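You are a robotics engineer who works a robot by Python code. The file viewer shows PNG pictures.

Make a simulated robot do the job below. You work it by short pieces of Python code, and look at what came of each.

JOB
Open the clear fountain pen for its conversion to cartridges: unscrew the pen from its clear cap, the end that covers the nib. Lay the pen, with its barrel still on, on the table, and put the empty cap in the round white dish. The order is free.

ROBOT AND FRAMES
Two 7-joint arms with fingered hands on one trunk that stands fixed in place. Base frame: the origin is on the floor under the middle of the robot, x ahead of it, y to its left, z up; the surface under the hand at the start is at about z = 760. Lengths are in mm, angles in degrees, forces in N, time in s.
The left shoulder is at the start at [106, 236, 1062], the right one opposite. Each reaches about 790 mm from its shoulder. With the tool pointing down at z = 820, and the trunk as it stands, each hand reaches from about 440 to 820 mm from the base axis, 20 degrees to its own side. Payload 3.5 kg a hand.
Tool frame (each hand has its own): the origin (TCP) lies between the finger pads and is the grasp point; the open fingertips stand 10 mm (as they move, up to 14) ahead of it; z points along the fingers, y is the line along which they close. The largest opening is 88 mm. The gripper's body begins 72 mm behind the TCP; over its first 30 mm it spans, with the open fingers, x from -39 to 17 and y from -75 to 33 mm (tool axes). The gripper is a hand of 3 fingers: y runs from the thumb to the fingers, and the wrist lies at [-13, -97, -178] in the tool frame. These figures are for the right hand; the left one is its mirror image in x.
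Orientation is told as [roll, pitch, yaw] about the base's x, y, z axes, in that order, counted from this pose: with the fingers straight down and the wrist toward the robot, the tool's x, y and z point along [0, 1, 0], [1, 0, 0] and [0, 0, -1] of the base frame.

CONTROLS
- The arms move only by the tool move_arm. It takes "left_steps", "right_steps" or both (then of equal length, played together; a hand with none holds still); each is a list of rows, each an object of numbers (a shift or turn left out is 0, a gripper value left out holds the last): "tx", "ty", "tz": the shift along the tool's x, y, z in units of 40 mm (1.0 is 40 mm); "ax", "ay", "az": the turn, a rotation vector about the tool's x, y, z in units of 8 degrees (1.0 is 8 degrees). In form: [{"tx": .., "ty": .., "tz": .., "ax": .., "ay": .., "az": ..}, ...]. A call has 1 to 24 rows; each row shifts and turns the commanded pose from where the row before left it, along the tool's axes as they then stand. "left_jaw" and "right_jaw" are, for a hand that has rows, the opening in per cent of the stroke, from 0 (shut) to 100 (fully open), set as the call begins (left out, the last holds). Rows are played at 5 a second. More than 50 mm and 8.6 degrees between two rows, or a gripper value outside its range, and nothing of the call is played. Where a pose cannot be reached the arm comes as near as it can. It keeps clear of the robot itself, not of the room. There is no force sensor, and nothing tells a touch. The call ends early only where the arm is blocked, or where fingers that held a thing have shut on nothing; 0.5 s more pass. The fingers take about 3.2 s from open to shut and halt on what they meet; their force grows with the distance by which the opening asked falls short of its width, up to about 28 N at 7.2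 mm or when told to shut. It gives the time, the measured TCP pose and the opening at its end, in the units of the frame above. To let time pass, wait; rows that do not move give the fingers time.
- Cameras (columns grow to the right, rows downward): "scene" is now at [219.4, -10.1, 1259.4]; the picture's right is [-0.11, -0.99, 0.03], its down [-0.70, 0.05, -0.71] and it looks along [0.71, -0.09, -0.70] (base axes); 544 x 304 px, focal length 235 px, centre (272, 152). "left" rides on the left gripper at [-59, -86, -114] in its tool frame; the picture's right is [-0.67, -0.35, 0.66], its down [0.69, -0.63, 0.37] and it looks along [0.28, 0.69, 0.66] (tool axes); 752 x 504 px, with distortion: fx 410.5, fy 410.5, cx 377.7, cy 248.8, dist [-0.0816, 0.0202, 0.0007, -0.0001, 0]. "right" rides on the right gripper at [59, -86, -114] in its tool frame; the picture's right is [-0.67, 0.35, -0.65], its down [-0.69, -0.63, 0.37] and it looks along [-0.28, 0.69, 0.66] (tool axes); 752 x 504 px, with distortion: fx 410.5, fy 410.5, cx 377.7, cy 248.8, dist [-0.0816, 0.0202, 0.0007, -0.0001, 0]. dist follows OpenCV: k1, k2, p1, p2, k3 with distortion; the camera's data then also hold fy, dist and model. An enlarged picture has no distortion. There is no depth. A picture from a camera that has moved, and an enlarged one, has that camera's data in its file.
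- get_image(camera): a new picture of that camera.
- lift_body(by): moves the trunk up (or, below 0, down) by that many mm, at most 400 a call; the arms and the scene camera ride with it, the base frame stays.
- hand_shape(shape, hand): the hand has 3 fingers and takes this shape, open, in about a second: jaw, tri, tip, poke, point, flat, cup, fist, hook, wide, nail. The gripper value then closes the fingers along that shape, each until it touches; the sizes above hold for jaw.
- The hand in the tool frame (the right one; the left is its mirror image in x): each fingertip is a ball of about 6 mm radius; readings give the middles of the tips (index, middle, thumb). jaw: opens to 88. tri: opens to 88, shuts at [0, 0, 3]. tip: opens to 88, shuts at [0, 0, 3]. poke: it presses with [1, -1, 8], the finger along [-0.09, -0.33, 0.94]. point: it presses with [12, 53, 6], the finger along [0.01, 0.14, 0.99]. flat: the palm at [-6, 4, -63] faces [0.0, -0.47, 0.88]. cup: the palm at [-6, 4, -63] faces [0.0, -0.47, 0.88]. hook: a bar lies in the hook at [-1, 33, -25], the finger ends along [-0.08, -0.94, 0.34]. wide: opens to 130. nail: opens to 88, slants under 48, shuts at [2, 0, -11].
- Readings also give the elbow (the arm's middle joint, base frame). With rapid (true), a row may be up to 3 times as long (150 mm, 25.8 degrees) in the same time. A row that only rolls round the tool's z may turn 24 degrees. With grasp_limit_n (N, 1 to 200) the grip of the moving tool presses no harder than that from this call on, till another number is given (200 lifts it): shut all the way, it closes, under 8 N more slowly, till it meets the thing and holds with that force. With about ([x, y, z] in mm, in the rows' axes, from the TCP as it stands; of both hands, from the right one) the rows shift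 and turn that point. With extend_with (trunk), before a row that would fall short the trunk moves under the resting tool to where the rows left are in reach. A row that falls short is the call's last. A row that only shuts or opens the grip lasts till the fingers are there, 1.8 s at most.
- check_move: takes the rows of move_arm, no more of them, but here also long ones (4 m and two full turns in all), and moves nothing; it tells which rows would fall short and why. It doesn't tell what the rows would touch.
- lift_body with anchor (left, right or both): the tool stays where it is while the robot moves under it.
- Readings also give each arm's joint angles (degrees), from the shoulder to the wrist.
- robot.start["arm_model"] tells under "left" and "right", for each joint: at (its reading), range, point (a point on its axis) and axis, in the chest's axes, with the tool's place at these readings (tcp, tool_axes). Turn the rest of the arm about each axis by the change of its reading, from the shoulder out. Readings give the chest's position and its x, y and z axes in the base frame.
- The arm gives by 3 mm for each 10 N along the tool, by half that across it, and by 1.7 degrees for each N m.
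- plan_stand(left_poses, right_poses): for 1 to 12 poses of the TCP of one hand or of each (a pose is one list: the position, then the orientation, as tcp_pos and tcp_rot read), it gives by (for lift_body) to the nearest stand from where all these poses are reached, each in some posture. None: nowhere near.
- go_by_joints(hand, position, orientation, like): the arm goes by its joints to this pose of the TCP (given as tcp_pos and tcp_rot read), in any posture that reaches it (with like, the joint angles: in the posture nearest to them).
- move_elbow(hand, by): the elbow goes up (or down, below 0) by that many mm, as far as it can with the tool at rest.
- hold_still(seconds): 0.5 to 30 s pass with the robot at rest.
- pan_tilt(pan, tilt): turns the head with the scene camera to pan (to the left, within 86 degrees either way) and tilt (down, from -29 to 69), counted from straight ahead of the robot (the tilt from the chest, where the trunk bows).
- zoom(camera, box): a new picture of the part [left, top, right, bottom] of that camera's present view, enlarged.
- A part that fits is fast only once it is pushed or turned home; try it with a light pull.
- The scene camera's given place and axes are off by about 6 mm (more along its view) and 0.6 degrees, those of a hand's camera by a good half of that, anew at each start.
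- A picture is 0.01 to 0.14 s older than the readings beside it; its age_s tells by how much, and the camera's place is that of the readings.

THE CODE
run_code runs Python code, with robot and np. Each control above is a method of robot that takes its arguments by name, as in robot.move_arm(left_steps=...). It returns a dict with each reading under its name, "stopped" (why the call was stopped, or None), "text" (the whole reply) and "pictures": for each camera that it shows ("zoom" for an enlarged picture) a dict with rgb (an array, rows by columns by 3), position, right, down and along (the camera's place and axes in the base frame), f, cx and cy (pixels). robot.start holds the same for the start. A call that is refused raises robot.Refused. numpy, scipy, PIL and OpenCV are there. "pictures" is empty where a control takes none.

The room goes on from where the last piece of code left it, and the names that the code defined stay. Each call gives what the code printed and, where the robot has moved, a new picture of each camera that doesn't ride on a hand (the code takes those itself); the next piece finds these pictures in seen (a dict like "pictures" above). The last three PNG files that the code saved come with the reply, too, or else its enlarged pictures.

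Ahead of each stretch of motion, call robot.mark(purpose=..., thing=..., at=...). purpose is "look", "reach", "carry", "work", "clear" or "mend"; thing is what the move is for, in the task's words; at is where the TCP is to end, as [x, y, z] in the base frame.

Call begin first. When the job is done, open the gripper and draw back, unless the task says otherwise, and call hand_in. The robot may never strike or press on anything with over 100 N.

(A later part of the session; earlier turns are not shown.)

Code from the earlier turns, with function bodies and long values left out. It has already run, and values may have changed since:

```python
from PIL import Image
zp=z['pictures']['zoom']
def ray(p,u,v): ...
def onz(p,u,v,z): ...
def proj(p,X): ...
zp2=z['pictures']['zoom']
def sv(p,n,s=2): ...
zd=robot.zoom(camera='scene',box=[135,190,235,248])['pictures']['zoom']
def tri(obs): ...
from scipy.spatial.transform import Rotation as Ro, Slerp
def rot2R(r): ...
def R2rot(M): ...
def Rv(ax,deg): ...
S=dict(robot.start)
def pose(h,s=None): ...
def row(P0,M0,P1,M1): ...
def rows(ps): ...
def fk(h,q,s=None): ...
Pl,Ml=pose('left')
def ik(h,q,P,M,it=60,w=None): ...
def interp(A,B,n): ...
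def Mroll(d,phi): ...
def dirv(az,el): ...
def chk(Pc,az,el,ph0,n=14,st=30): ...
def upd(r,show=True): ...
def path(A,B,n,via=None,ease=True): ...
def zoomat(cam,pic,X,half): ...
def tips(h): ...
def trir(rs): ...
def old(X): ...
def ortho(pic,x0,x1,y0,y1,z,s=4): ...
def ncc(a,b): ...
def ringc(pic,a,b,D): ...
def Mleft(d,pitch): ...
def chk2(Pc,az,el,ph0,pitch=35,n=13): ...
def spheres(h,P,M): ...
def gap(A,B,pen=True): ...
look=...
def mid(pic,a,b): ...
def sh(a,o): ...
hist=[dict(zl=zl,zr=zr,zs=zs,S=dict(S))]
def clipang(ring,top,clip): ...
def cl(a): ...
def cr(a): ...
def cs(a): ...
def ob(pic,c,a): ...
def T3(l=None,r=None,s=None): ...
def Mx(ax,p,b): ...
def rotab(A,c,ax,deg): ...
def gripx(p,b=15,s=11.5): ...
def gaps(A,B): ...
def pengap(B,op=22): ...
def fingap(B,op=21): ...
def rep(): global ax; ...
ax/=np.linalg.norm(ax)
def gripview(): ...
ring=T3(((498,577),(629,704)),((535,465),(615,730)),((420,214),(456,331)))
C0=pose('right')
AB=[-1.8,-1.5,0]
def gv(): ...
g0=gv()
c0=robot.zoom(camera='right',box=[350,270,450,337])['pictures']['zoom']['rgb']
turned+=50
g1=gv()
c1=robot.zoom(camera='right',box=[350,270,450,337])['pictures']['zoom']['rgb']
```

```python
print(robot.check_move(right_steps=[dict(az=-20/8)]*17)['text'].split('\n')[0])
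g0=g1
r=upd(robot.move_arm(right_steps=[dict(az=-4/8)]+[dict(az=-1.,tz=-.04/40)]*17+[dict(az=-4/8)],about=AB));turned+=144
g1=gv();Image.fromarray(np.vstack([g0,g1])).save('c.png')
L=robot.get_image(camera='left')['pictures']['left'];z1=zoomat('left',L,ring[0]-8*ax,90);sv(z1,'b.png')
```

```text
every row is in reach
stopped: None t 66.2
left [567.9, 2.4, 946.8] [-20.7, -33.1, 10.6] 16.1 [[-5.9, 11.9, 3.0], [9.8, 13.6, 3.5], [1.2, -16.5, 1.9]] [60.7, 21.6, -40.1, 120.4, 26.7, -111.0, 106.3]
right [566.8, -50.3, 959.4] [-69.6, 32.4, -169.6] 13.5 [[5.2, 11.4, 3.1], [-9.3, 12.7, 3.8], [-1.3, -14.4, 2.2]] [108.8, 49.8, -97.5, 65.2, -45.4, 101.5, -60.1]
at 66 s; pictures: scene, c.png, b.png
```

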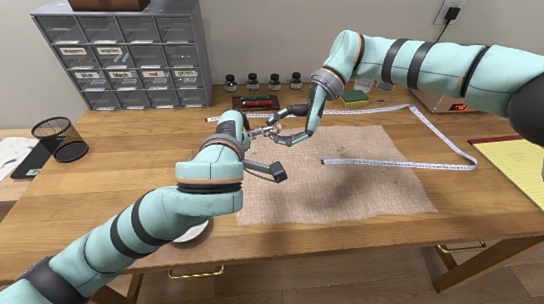

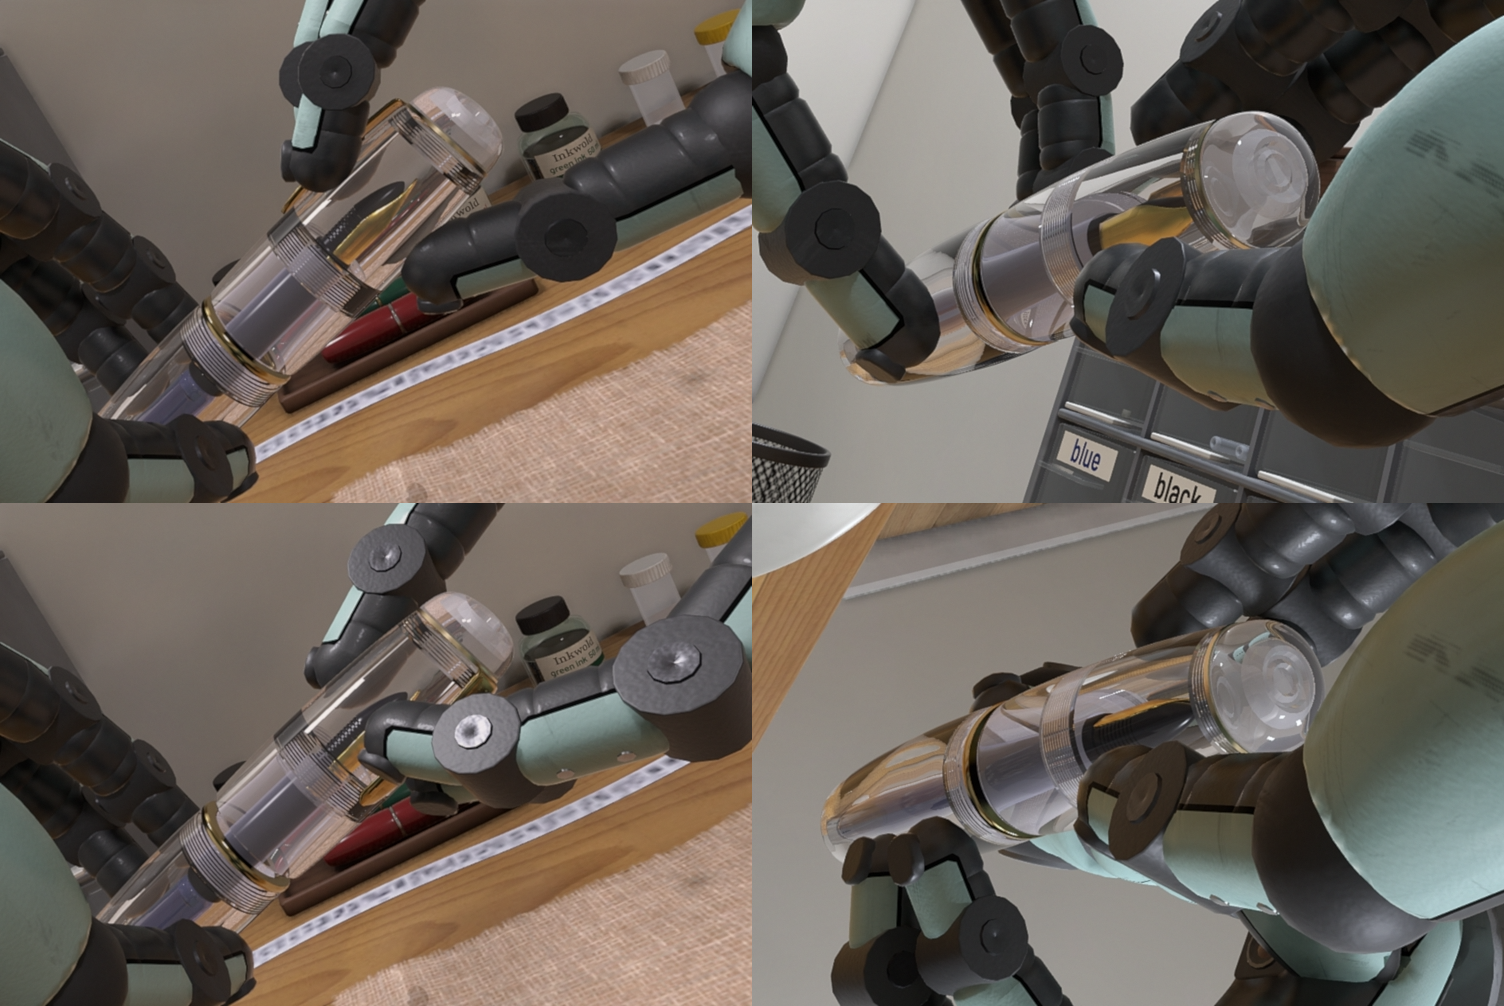

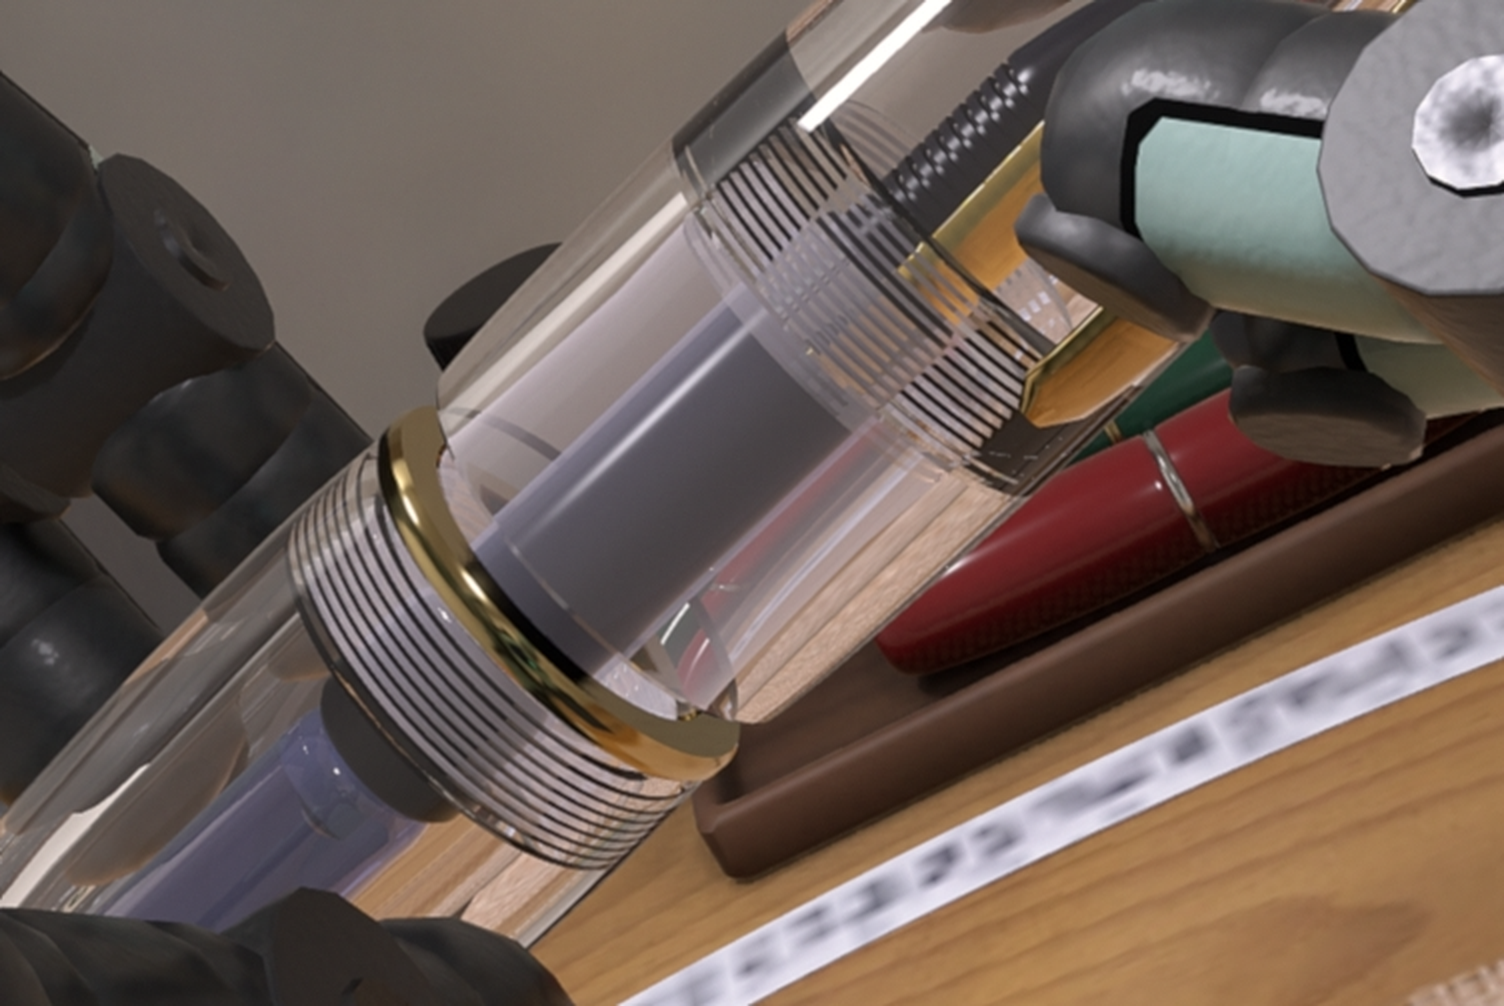

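```python
q=S['right_joint angles'];P,M=fk('right',q)[:2]
for a in range(0,330,10):
    q,e=ik('right',q,P,M@Rv([0,0,1],-a))
    if a%20==0:print(turned+a,q.round(0),round(e,3))
g0=g1
r=upd(robot.move_arm(right_steps=[dict(az=-4/8,tz=-.3/40)]+[dict(az=-7/8,tz=-.07/40)]*14+[dict(az=-5/8,tz=-.05/40)]*8+[dict(az=-4/8)],about=AB));turned+=146
print(r['text'].split('right_elbow')[1][:160])
g1=gv();Image.fromarray(np.vstack([g0,g1])).save('c.png')
L=robot.get_image(camera='left')['pictures']['left'];z1=zoomat('left',L,ring[0]-8*ax,90);sv(z1,'b.png')
```

```text
214 [109.  50. -98.  65. -45. 102. -60.] 0.0
234 [111.  54. -96.  75. -50.  87. -64.] 0.0
254 [112.  59. -96.  86. -56.  72. -66.] 0.0
274 [113.  64. -96.  96. -64.  57. -66.] 0.0
294 [113.  68. -97. 105. -74.  40. -64.] 0.0
314 [ 115.   70. -103.  112.  -93.   23.  -54.] 0.0
334 [ 103.   72.  -94.  116. -135.   18.  -34.] 0.0
354 [  81.   71.  -72.  116. -157.   17.  -39.] 0.0
374 [  64.   65.  -54.  113. -161.    8.  -58.] 0.0
394 [  58.   60.  -48.  106. -161.   -9.  -72.] 0.0
414 [  57.   56.  -47.   98. -161.  -28.  -79.] 0.0
434 [  59.   51.  -47.   88. -162.  -49.  -85.] 0.0
454 [  63.   47.  -47.   77. -162.  -69.  -89.] 0.0
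474 [  68.   43.  -46.   67. -162.  -88.  -93.] 0.0
494 [  73.   40.  -46.   58. -162. -106.  -99.] 0.0
514 [  79.   38.  -48.   53. -162. -119. -107.] 0.0
534 [  85.   40.  -56.   52. -162. -123. -122.] 0.0
stopped: None t 71.5
left [569.3, -0.6, 946.3] [-20.7, -33.1, 10.6] 16.5 [[-3.8, 11.8, 2.9], [8.9, 11.6, 2.6], [0.1, -17.5, 1.9]] [60.8, 21.5, -39.9, 120.4, 26.9, -111.2, 106.2]
right [568.1, -51.8, 963.9] [72.9, -0.1, -1.3] 13.4 [[5.2, 11.4, 3.1], [-9.3, 12.7, 3.8], [-1.3, -14.2, 1.6]] [74.6, 69.6, -64.1, 115.7, -157.7, 16.6, -46.7]
: [305.2, -459.8, 1036.5]
right joints allow a turn about the tool's z of: [360.0, -210.0]
trunk travel left (down, up): [-147.0, 308.0]
chest position: [50.0,
at 71 s; pictures: scene, c.png, b.png
```

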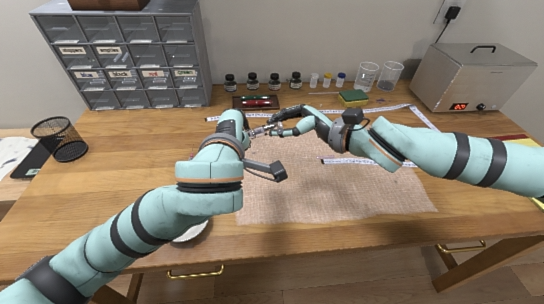

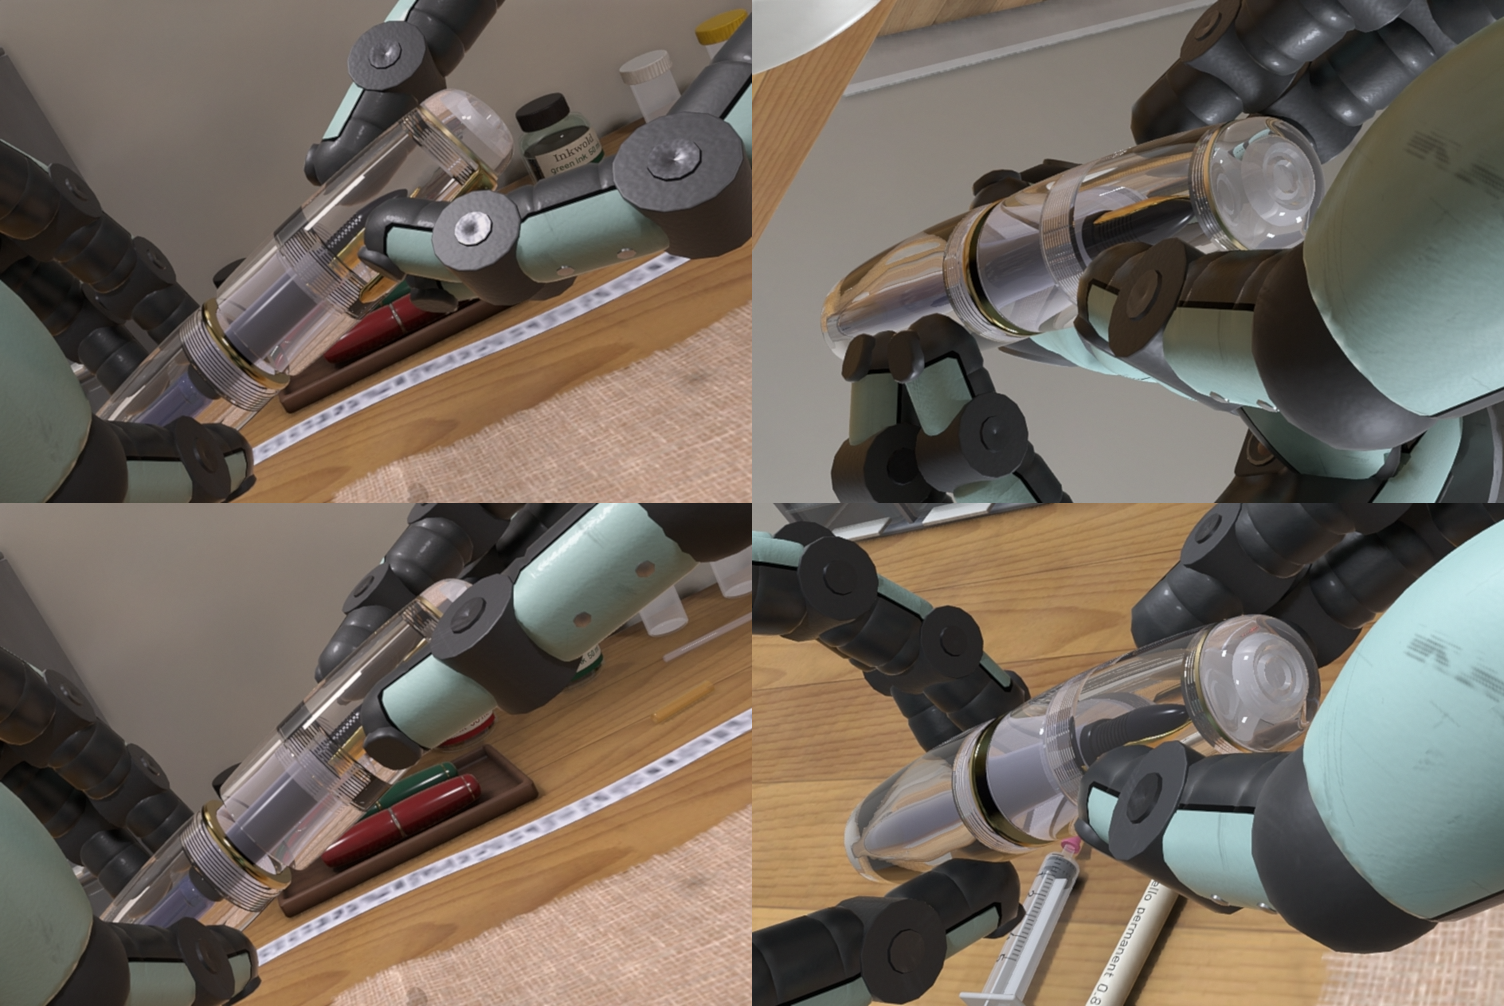

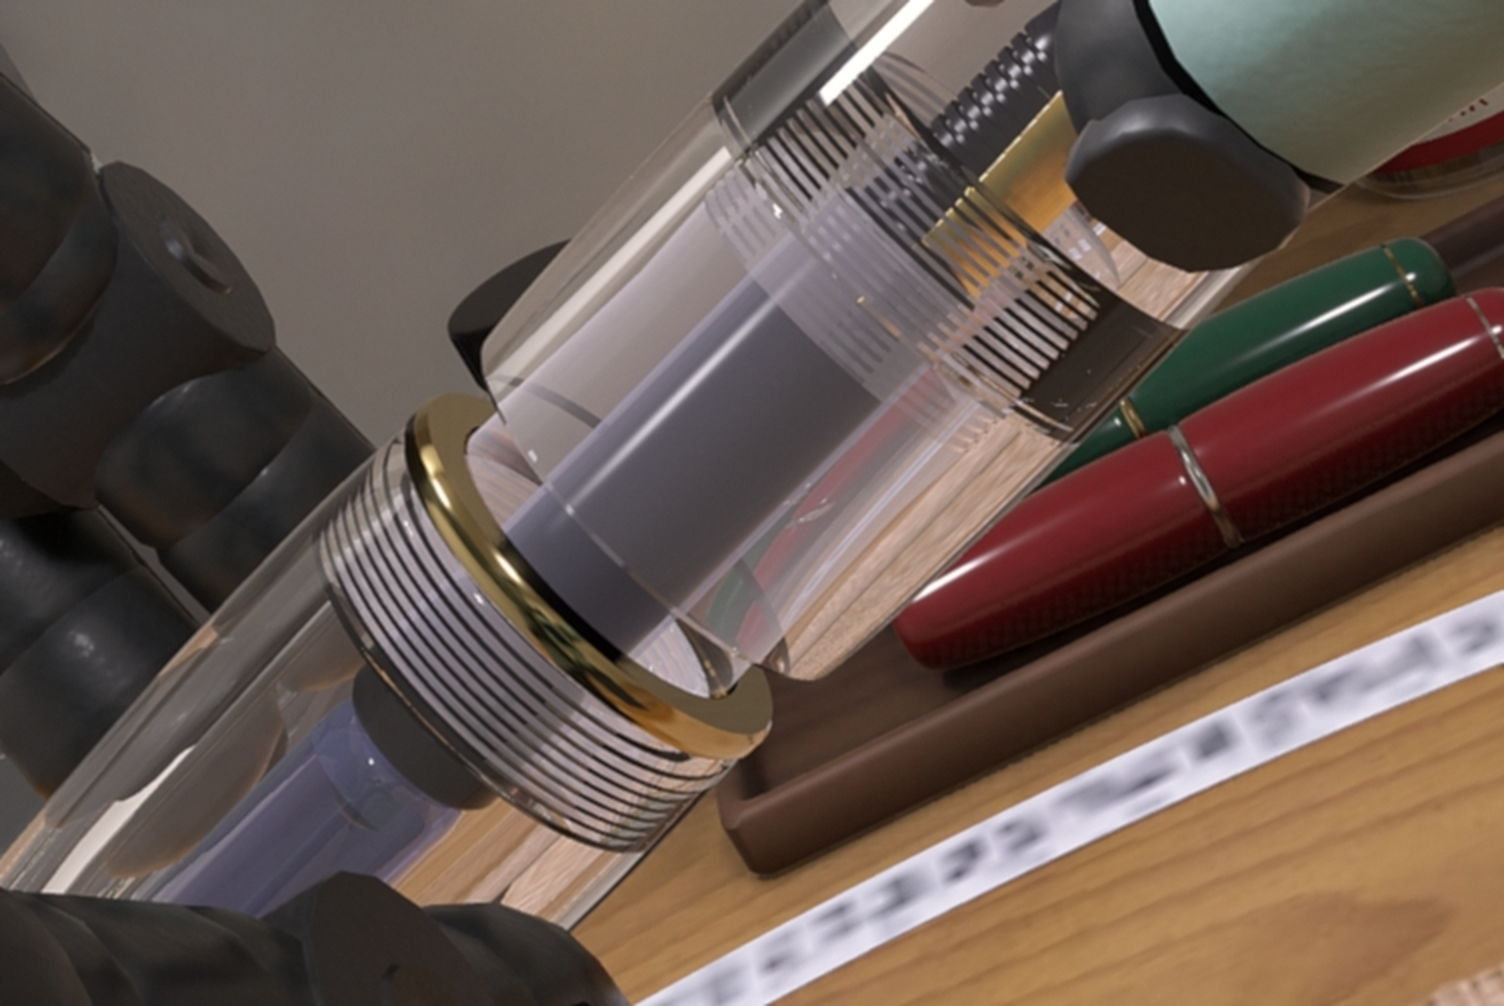

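```python
def gapview(): return robot.zoom(camera='left',box=[350,200,540,327])['pictures']['zoom']['rgb'][:503]
h0=gapview()
r=upd(robot.move_arm(right_steps=[dict(tz=-1.25/40)]*2))
h1=gapview();Image.fromarray(np.hstack([h0,h1])).save('c.png')
```

```text
stopped: None t 72.5
left [569.1, -1.0, 946.2] [-20.7, -33.1, 10.6] 16.5 [[-3.8, 11.8, 2.9], [8.9, 11.6, 2.6], [-1.5, -16.9, 1.9]] [60.7, 21.6, -40.1, 120.2, 26.7, -110.9, 106.3]
right [566.8, -52.8, 963.5] [72.9, -0.1, -1.4] 14.2 [[3.8, 12.0, 4.3], [-10.5, 12.3, 4.0], [-1.3, -14.2, 1.6]] [73.4, 69.4, -62.8, 115.5, -155.2, 16.5, -49.5]
at 73 s; pictures: scene, c.png
```

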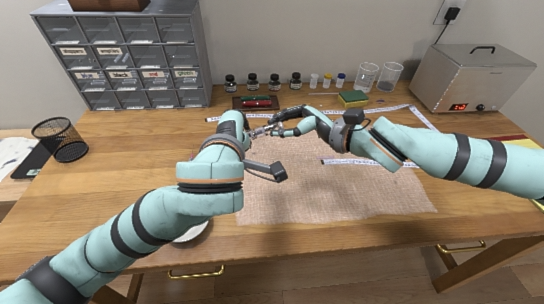

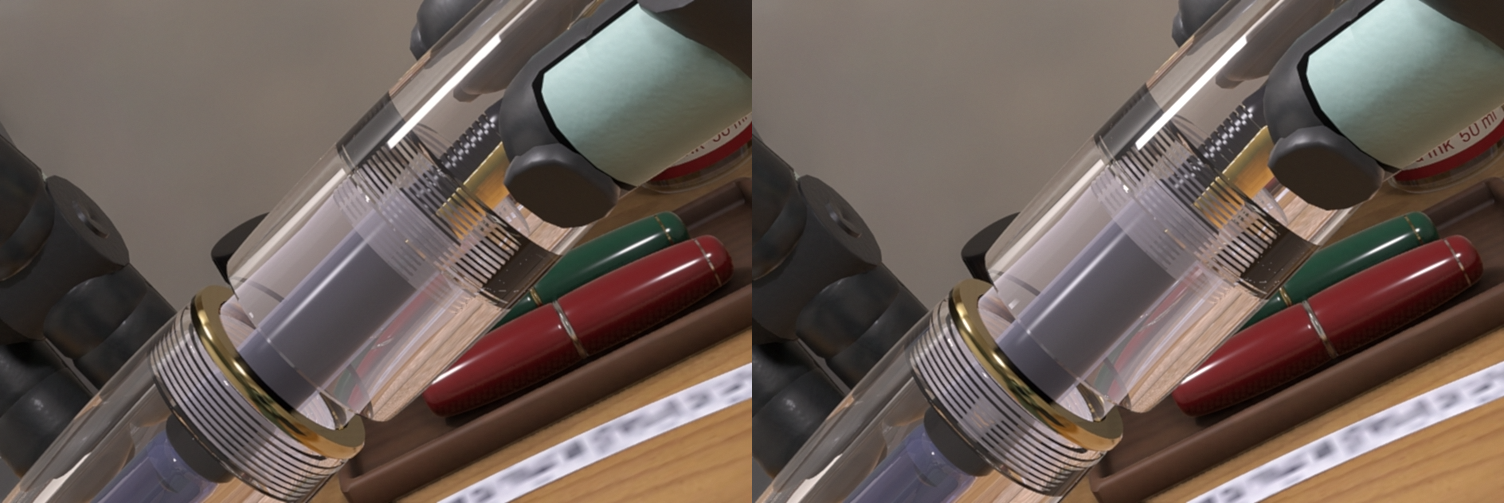

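```python
print(robot.check_move(right_steps=[dict(az=-10/8)]*24)['text'].split('\n')[0])
h0=h1;g0=gv()
r=upd(robot.move_arm(right_steps=[dict(az=-3/8)]+[dict(az=-6/8,tz=-.03/40)]*16+[dict(az=-3/8)],about=AB));turned+=102
h1=gapview();Image.fromarray(np.hstack([h0,h1])).save('b.png')
g1=gv();Image.fromarray(np.vstack([g0,g1])).save('c.png');print(S['right_elbow'])
```

```text
right hand would fall short: row 22, 23, 24 (row 22: joint 5, 7 at its end (1 is at the shoulder); short by 2.0 mm and 7.0 degrees; another posture of the arm reaches the last pose; with extend_with the robot looks for a place from which the rows are in reach)
stopped: None t 76.6
left [569.1, -0.5, 946.2] [-20.8, -33.1, 10.6] 15.8 [[-5.6, 12.3, 2.9], [8.0, 13.1, 2.9], [1.9, -14.9, 1.9]] [60.6, 21.6, -40.2, 120.2, 26.6, -110.8, 106.4]
right [564.2, -54.2, 962.7] [-34.0, -69.1, 124.8] 14.9 [[4.2, 12.1, 4.2], [-9.4, 12.7, 4.6], [-2.1, -15.2, 1.4]] [72.5, 51.3, -62.4, 74.3, -145.9, -77.0, -100.7]
[347.5, -397.9, 984.5]
at 77 s; pictures: scene, b.png, c.png
```

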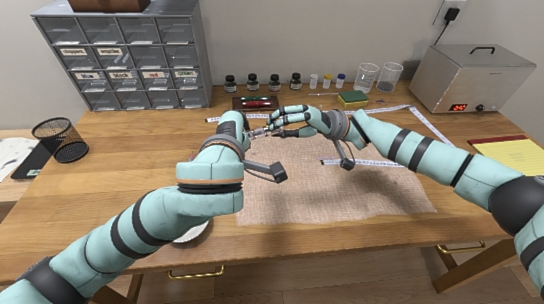

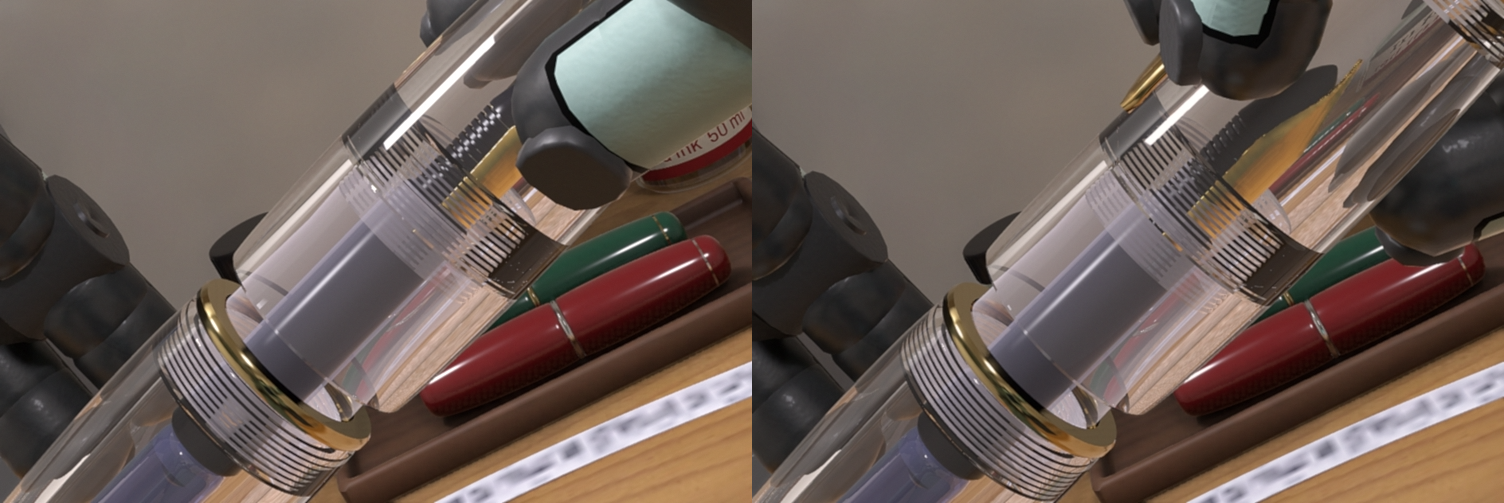

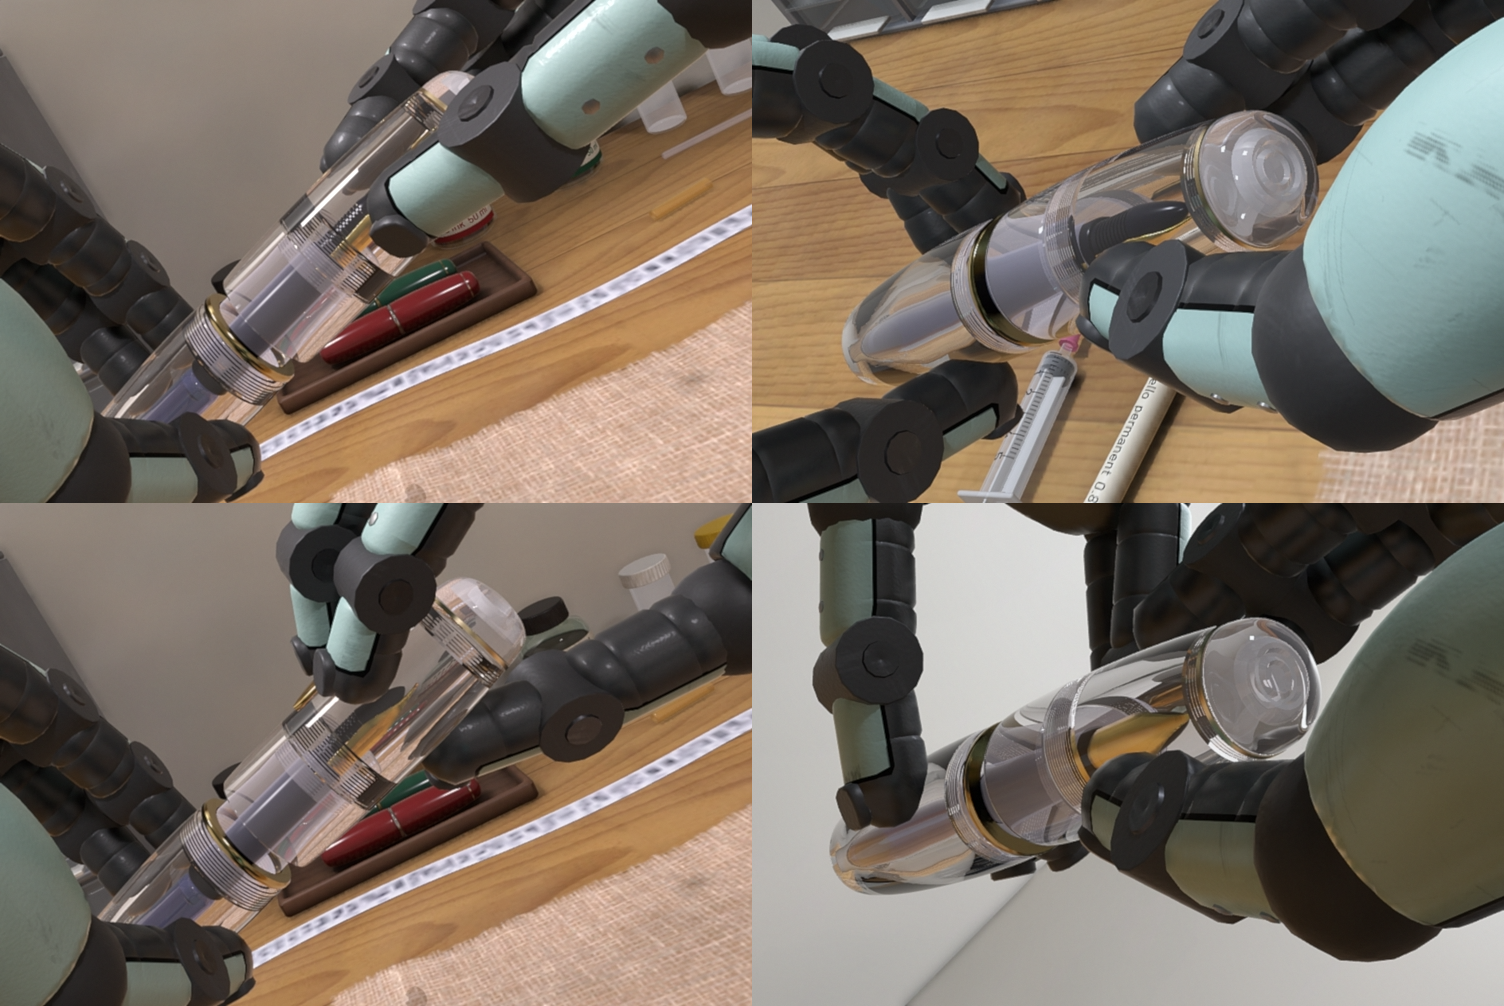

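```python
print(robot.check_move(right_steps=[dict(az=-6/8)]*22)['text'].split('\n')[0])
h0=h1;g0=g1
r=upd(robot.move_arm(right_steps=[dict(az=-3/8)]+[dict(az=-6/8,tz=-.07/40)]*13+[dict(az=-3/8,tz=-.3/40)]*4,about=AB));turned+=93
h1=gapview();Image.fromarray(np.hstack([h0,h1])).save('b.png')
g1=gv();Image.fromarray(np.vstack([g0,g1])).save('c.png');print(turned,S['right_elbow'])
```

```text
right hand would fall short: row 19, 20, 21, 22 (row 19: joint 5, 7 at its end (1 is at the shoulder); short by 1.0 mm and 3.0 degrees; another posture of the arm reaches the last pose; with extend_with the robot looks for a place from which the rows are in reach)
stopped: None t 80.7
left [569.0, -0.4, 946.2] [-20.8, -33.1, 10.6] 15.9 [[-5.6, 12.3, 2.9], [8.0, 13.1, 2.9], [-0.3, -15.9, 2.2]] [60.7, 21.5, -40.1, 120.4, 26.7, -111.0, 106.3]
right [567.0, -55.5, 960.0] [-72.1, 14.4, -176.4] 14.6 [[5.3, 11.3, 2.7], [-9.4, 12.2, 2.6], [0.5, -15.2, 2.4]] [96.6, 46.6, -77.6, 57.8, -160.7, -115.6, -149.7]
555 [393.3, -341.5, 1075.5]
at 81 s; pictures: scene, b.png, c.png
```

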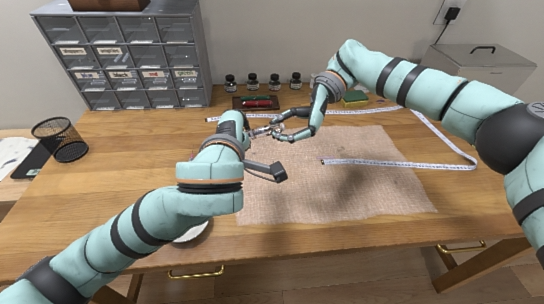

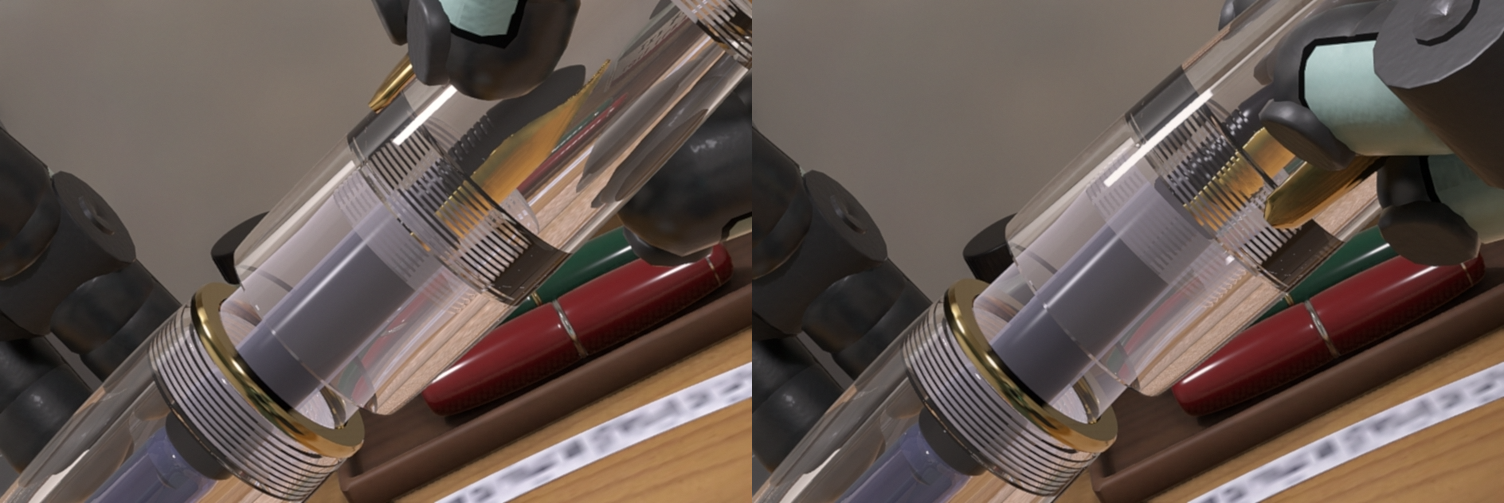

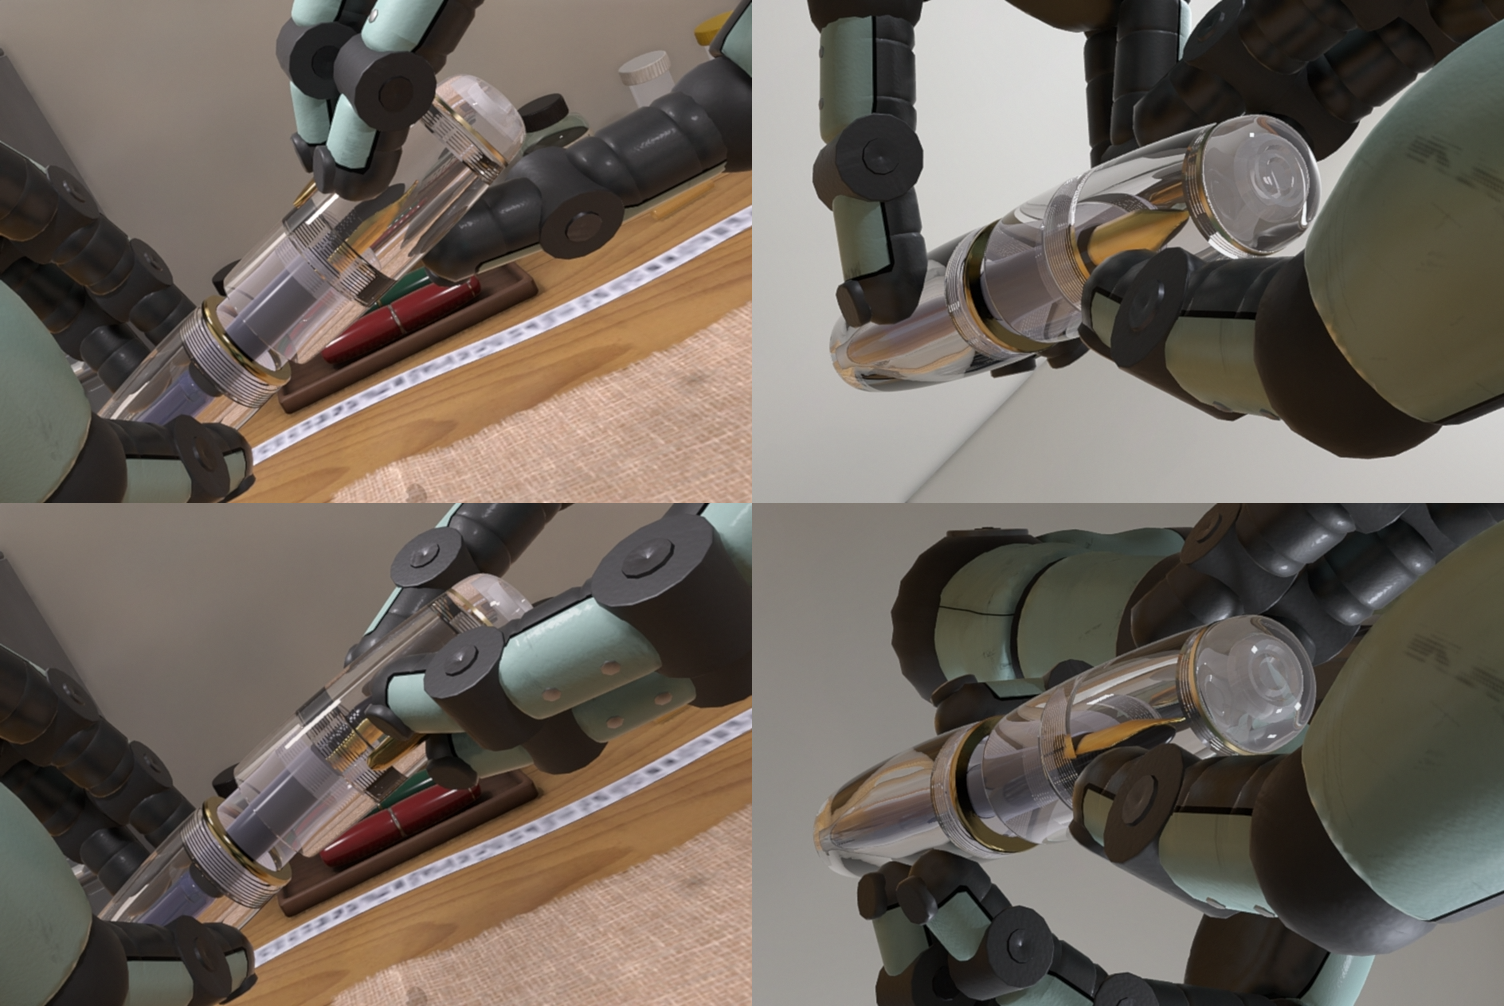

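```python
P,M=pose('right');print(M[:,2],ax,pose('left')[1][:,0])
dd=(M[:,2]+ax)/np.linalg.norm(M[:,2]+ax)
robot.mark(purpose='work',thing='clear cap, drawing it off the nib',at=(P-55*dd).tolist())
h0=h1
r=upd(robot.move_arm(right_steps=rows(path((P,M),(P-7*dd,M),4))))
h1=gapview();Image.fromarray(np.vstack([np.hstack([h0,h1]),gv()])).save('b.png')
```

```text
[ 0.02  0.95 -0.3 ] [ 0.04  0.95 -0.31] [ 0.02  0.95 -0.3 ]
stopped: None t 81.9
left [569.2, -0.3, 946.3] [-20.8, -33.1, 10.6] 16.4 [[-5.6, 12.3, 2.9], [8.0, 13.1, 2.9], [-0.3, -15.9, 2.2]] [60.7, 21.5, -40.1, 120.3, 26.7, -111.1, 106.3]
right [566.6, -62.1, 962.8] [-72.1, 14.3, -176.4] 14.6 [[5.3, 11.3, 2.7], [-9.4, 12.2, 2.6], [0.5, -15.2, 2.4]] [96.7, 47.3, -77.6, 57.8, -160.1, -116.5, -149.1]
at 82 s; pictures: scene, b.png
```

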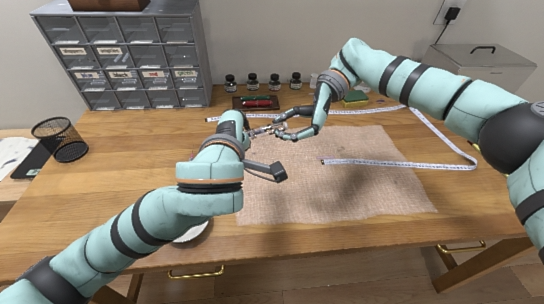

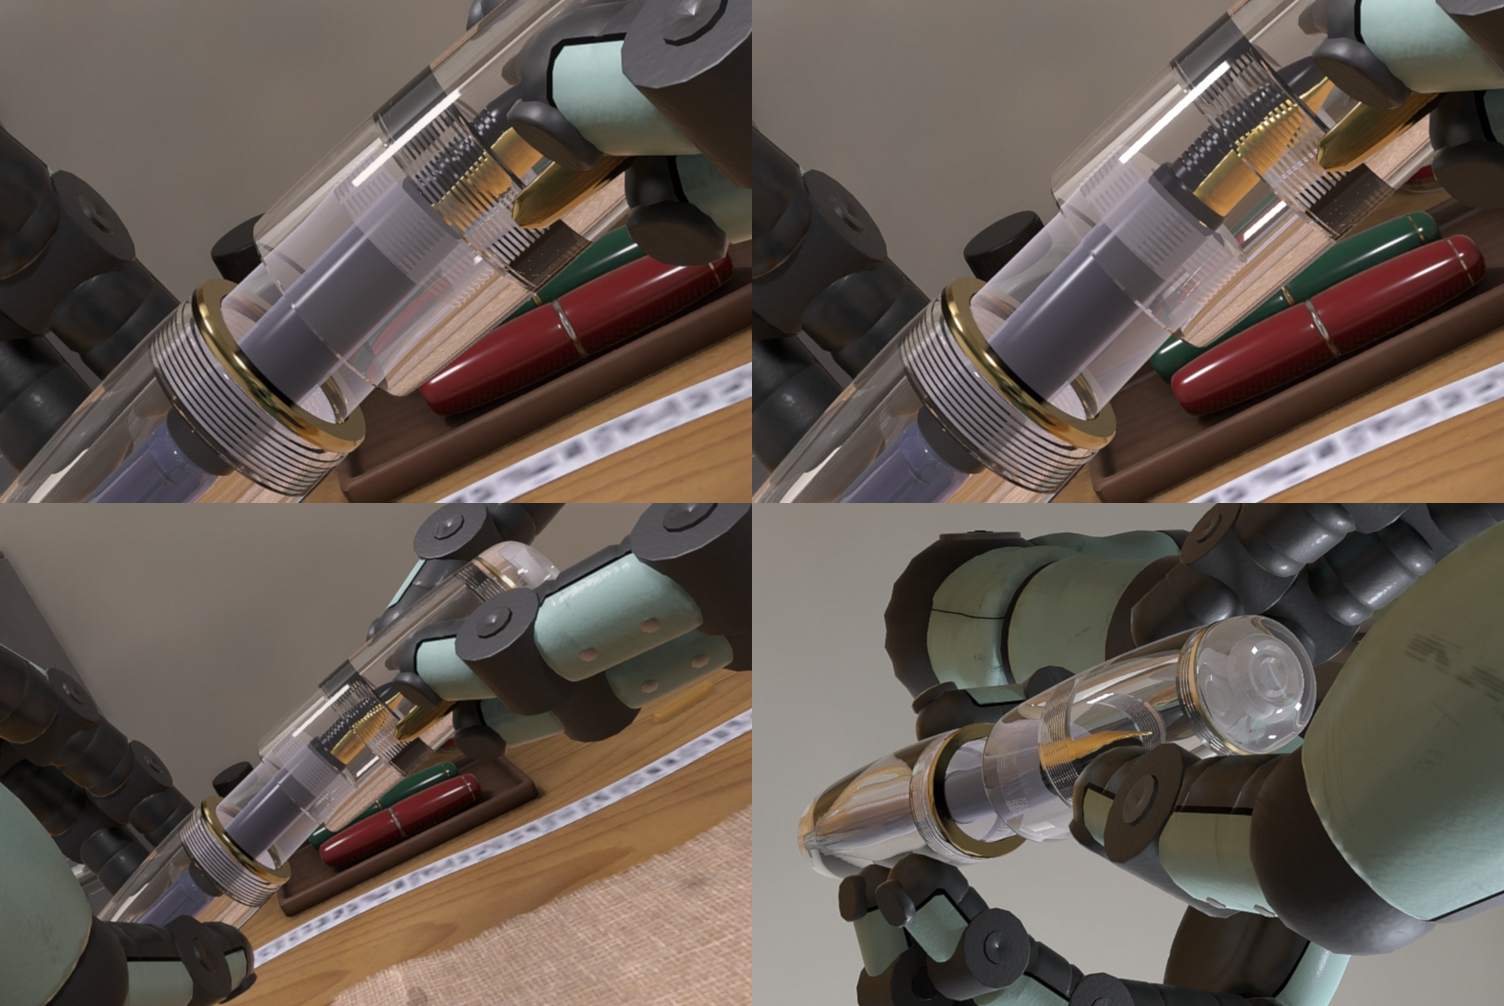

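```python
P,M=pose('right')
r=upd(robot.move_arm(right_steps=rows(path((P,M),(P-48*dd,M),9))))
look(330,200,60)
from scipy.optimize import least_squares
Pn,Mn=pose('left');L0=dict(L);L0['position']=Pl+Ml@(Mn.T@(L['position']-Pn))
for k in('right','down','along'):L0[k]=Ml@Mn.T@L[k]
L0['position']=L0['position']+Ml@np.array([2.2,-.9,-.3])
p0=robot.start['pictures']['scene']
def adj(pic,x):
    q=dict(pic);Q=Ro.from_rotvec(np.radians(x[3:6])).as_matrix();q['position']=pic['position']+x[:3]
    for k in('right','down','along'):q[k]=Q@pic[k]
    return q
h=hist[0]['zs']
obs=[(zp,(73,173),(699,-16,760)),(zp2,(199,138),(703,-75,770.5)),(p0,(620/3,358/3),(864,136,761)),(p0,(614/3,536/3),(607,116,766)),(p0,(643/3,427/3),(745,100,766)),(p0,(370/3,505/3),(475.4,194,967.5)),(p0,(1073/3,518/3),(376.2,-123.4,1049.5)),(h,(424,120),(565.05,-75.05,967.6))]
f=lambda x:np.r_[np.concatenate([(proj(adj(pc,x),X)-uv)/pc['f']*600/2 for pc,uv,X in obs]),x[:3]/8,x[3:]/.8]
xs=least_squares(f,np.zeros(6)).x;print(xs,f(xs)[:16])
zda=adj(zd,xs)
def circ(l,s,z0):
    o=[(L0,a) for a in l]+[(zda,(a[0]/2,a[1]/2)) for a in s]
    g=lambda c:[np.linalg.norm(onz(pc,*a,c[2])[:2]-c[:2])-c[3] for pc,a in o]
    r_=least_squares(g,[490,150,z0,50]);return r_.x,np.round(r_.fun,1)
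print('rim',circ([(566,385),(662,299),(690,484),(590,327),(600,452),(740,329)],[(260,365),(595,60),(804,245),(480,540),(345,167),(745,408),(750,120),(310,480)],790))
print('floor',circ([(609,388),(721,392),(662,340),(668,441)],[(402,350),(585,190),(708,285),(520,460),(470,226)],765))
```

```text
stopped: None t 84.2
left [569.2, -0.5, 946.2] [-20.8, -33.1, 10.6] 16.4 [[-5.6, 12.3, 2.9], [8.0, 13.1, 2.9], [-0.3, -15.9, 2.2]] [60.7, 21.5, -40.1, 120.3, 26.7, -111.1, 106.3]
right [565.2, -108.7, 977.0] [-72.1, 14.3, -176.4] 14.6 [[5.3, 11.3, 2.7], [-9.4, 12.2, 2.6], [0.5, -15.2, 2.4]] [96.4, 52.6, -77.1, 58.2, -155.3, -123.9, -145.7]
[-3.17  8.2  -5.86 -0.36  0.84  0.19] [ 0.31 -0.09  0.09 -0.12 -0.51  0.28 -0.07  0.3   0.29 -0.16 -0.26  0.17
 -0.56 -0.1   0.99 -0.04]
rim (array([496.  , 148.58, 773.9 ,  55.85]), array([ 1.6, -0.5,  0.5, -0.9,  1.3,  0.7, -1.3,  0.4, -0.1, -0.5, -0.3,
        0.6, -0.5, -1.1]))
floor (array([496.32, 148.79, 757.73,  32.07]), array([ 0.5, -0.2, -1.1,  1.1, -1.4, -0. ,  1. , -0.5,  0.6]))
at 84 s; pictures: scene, a.png, b.png, c.png
```

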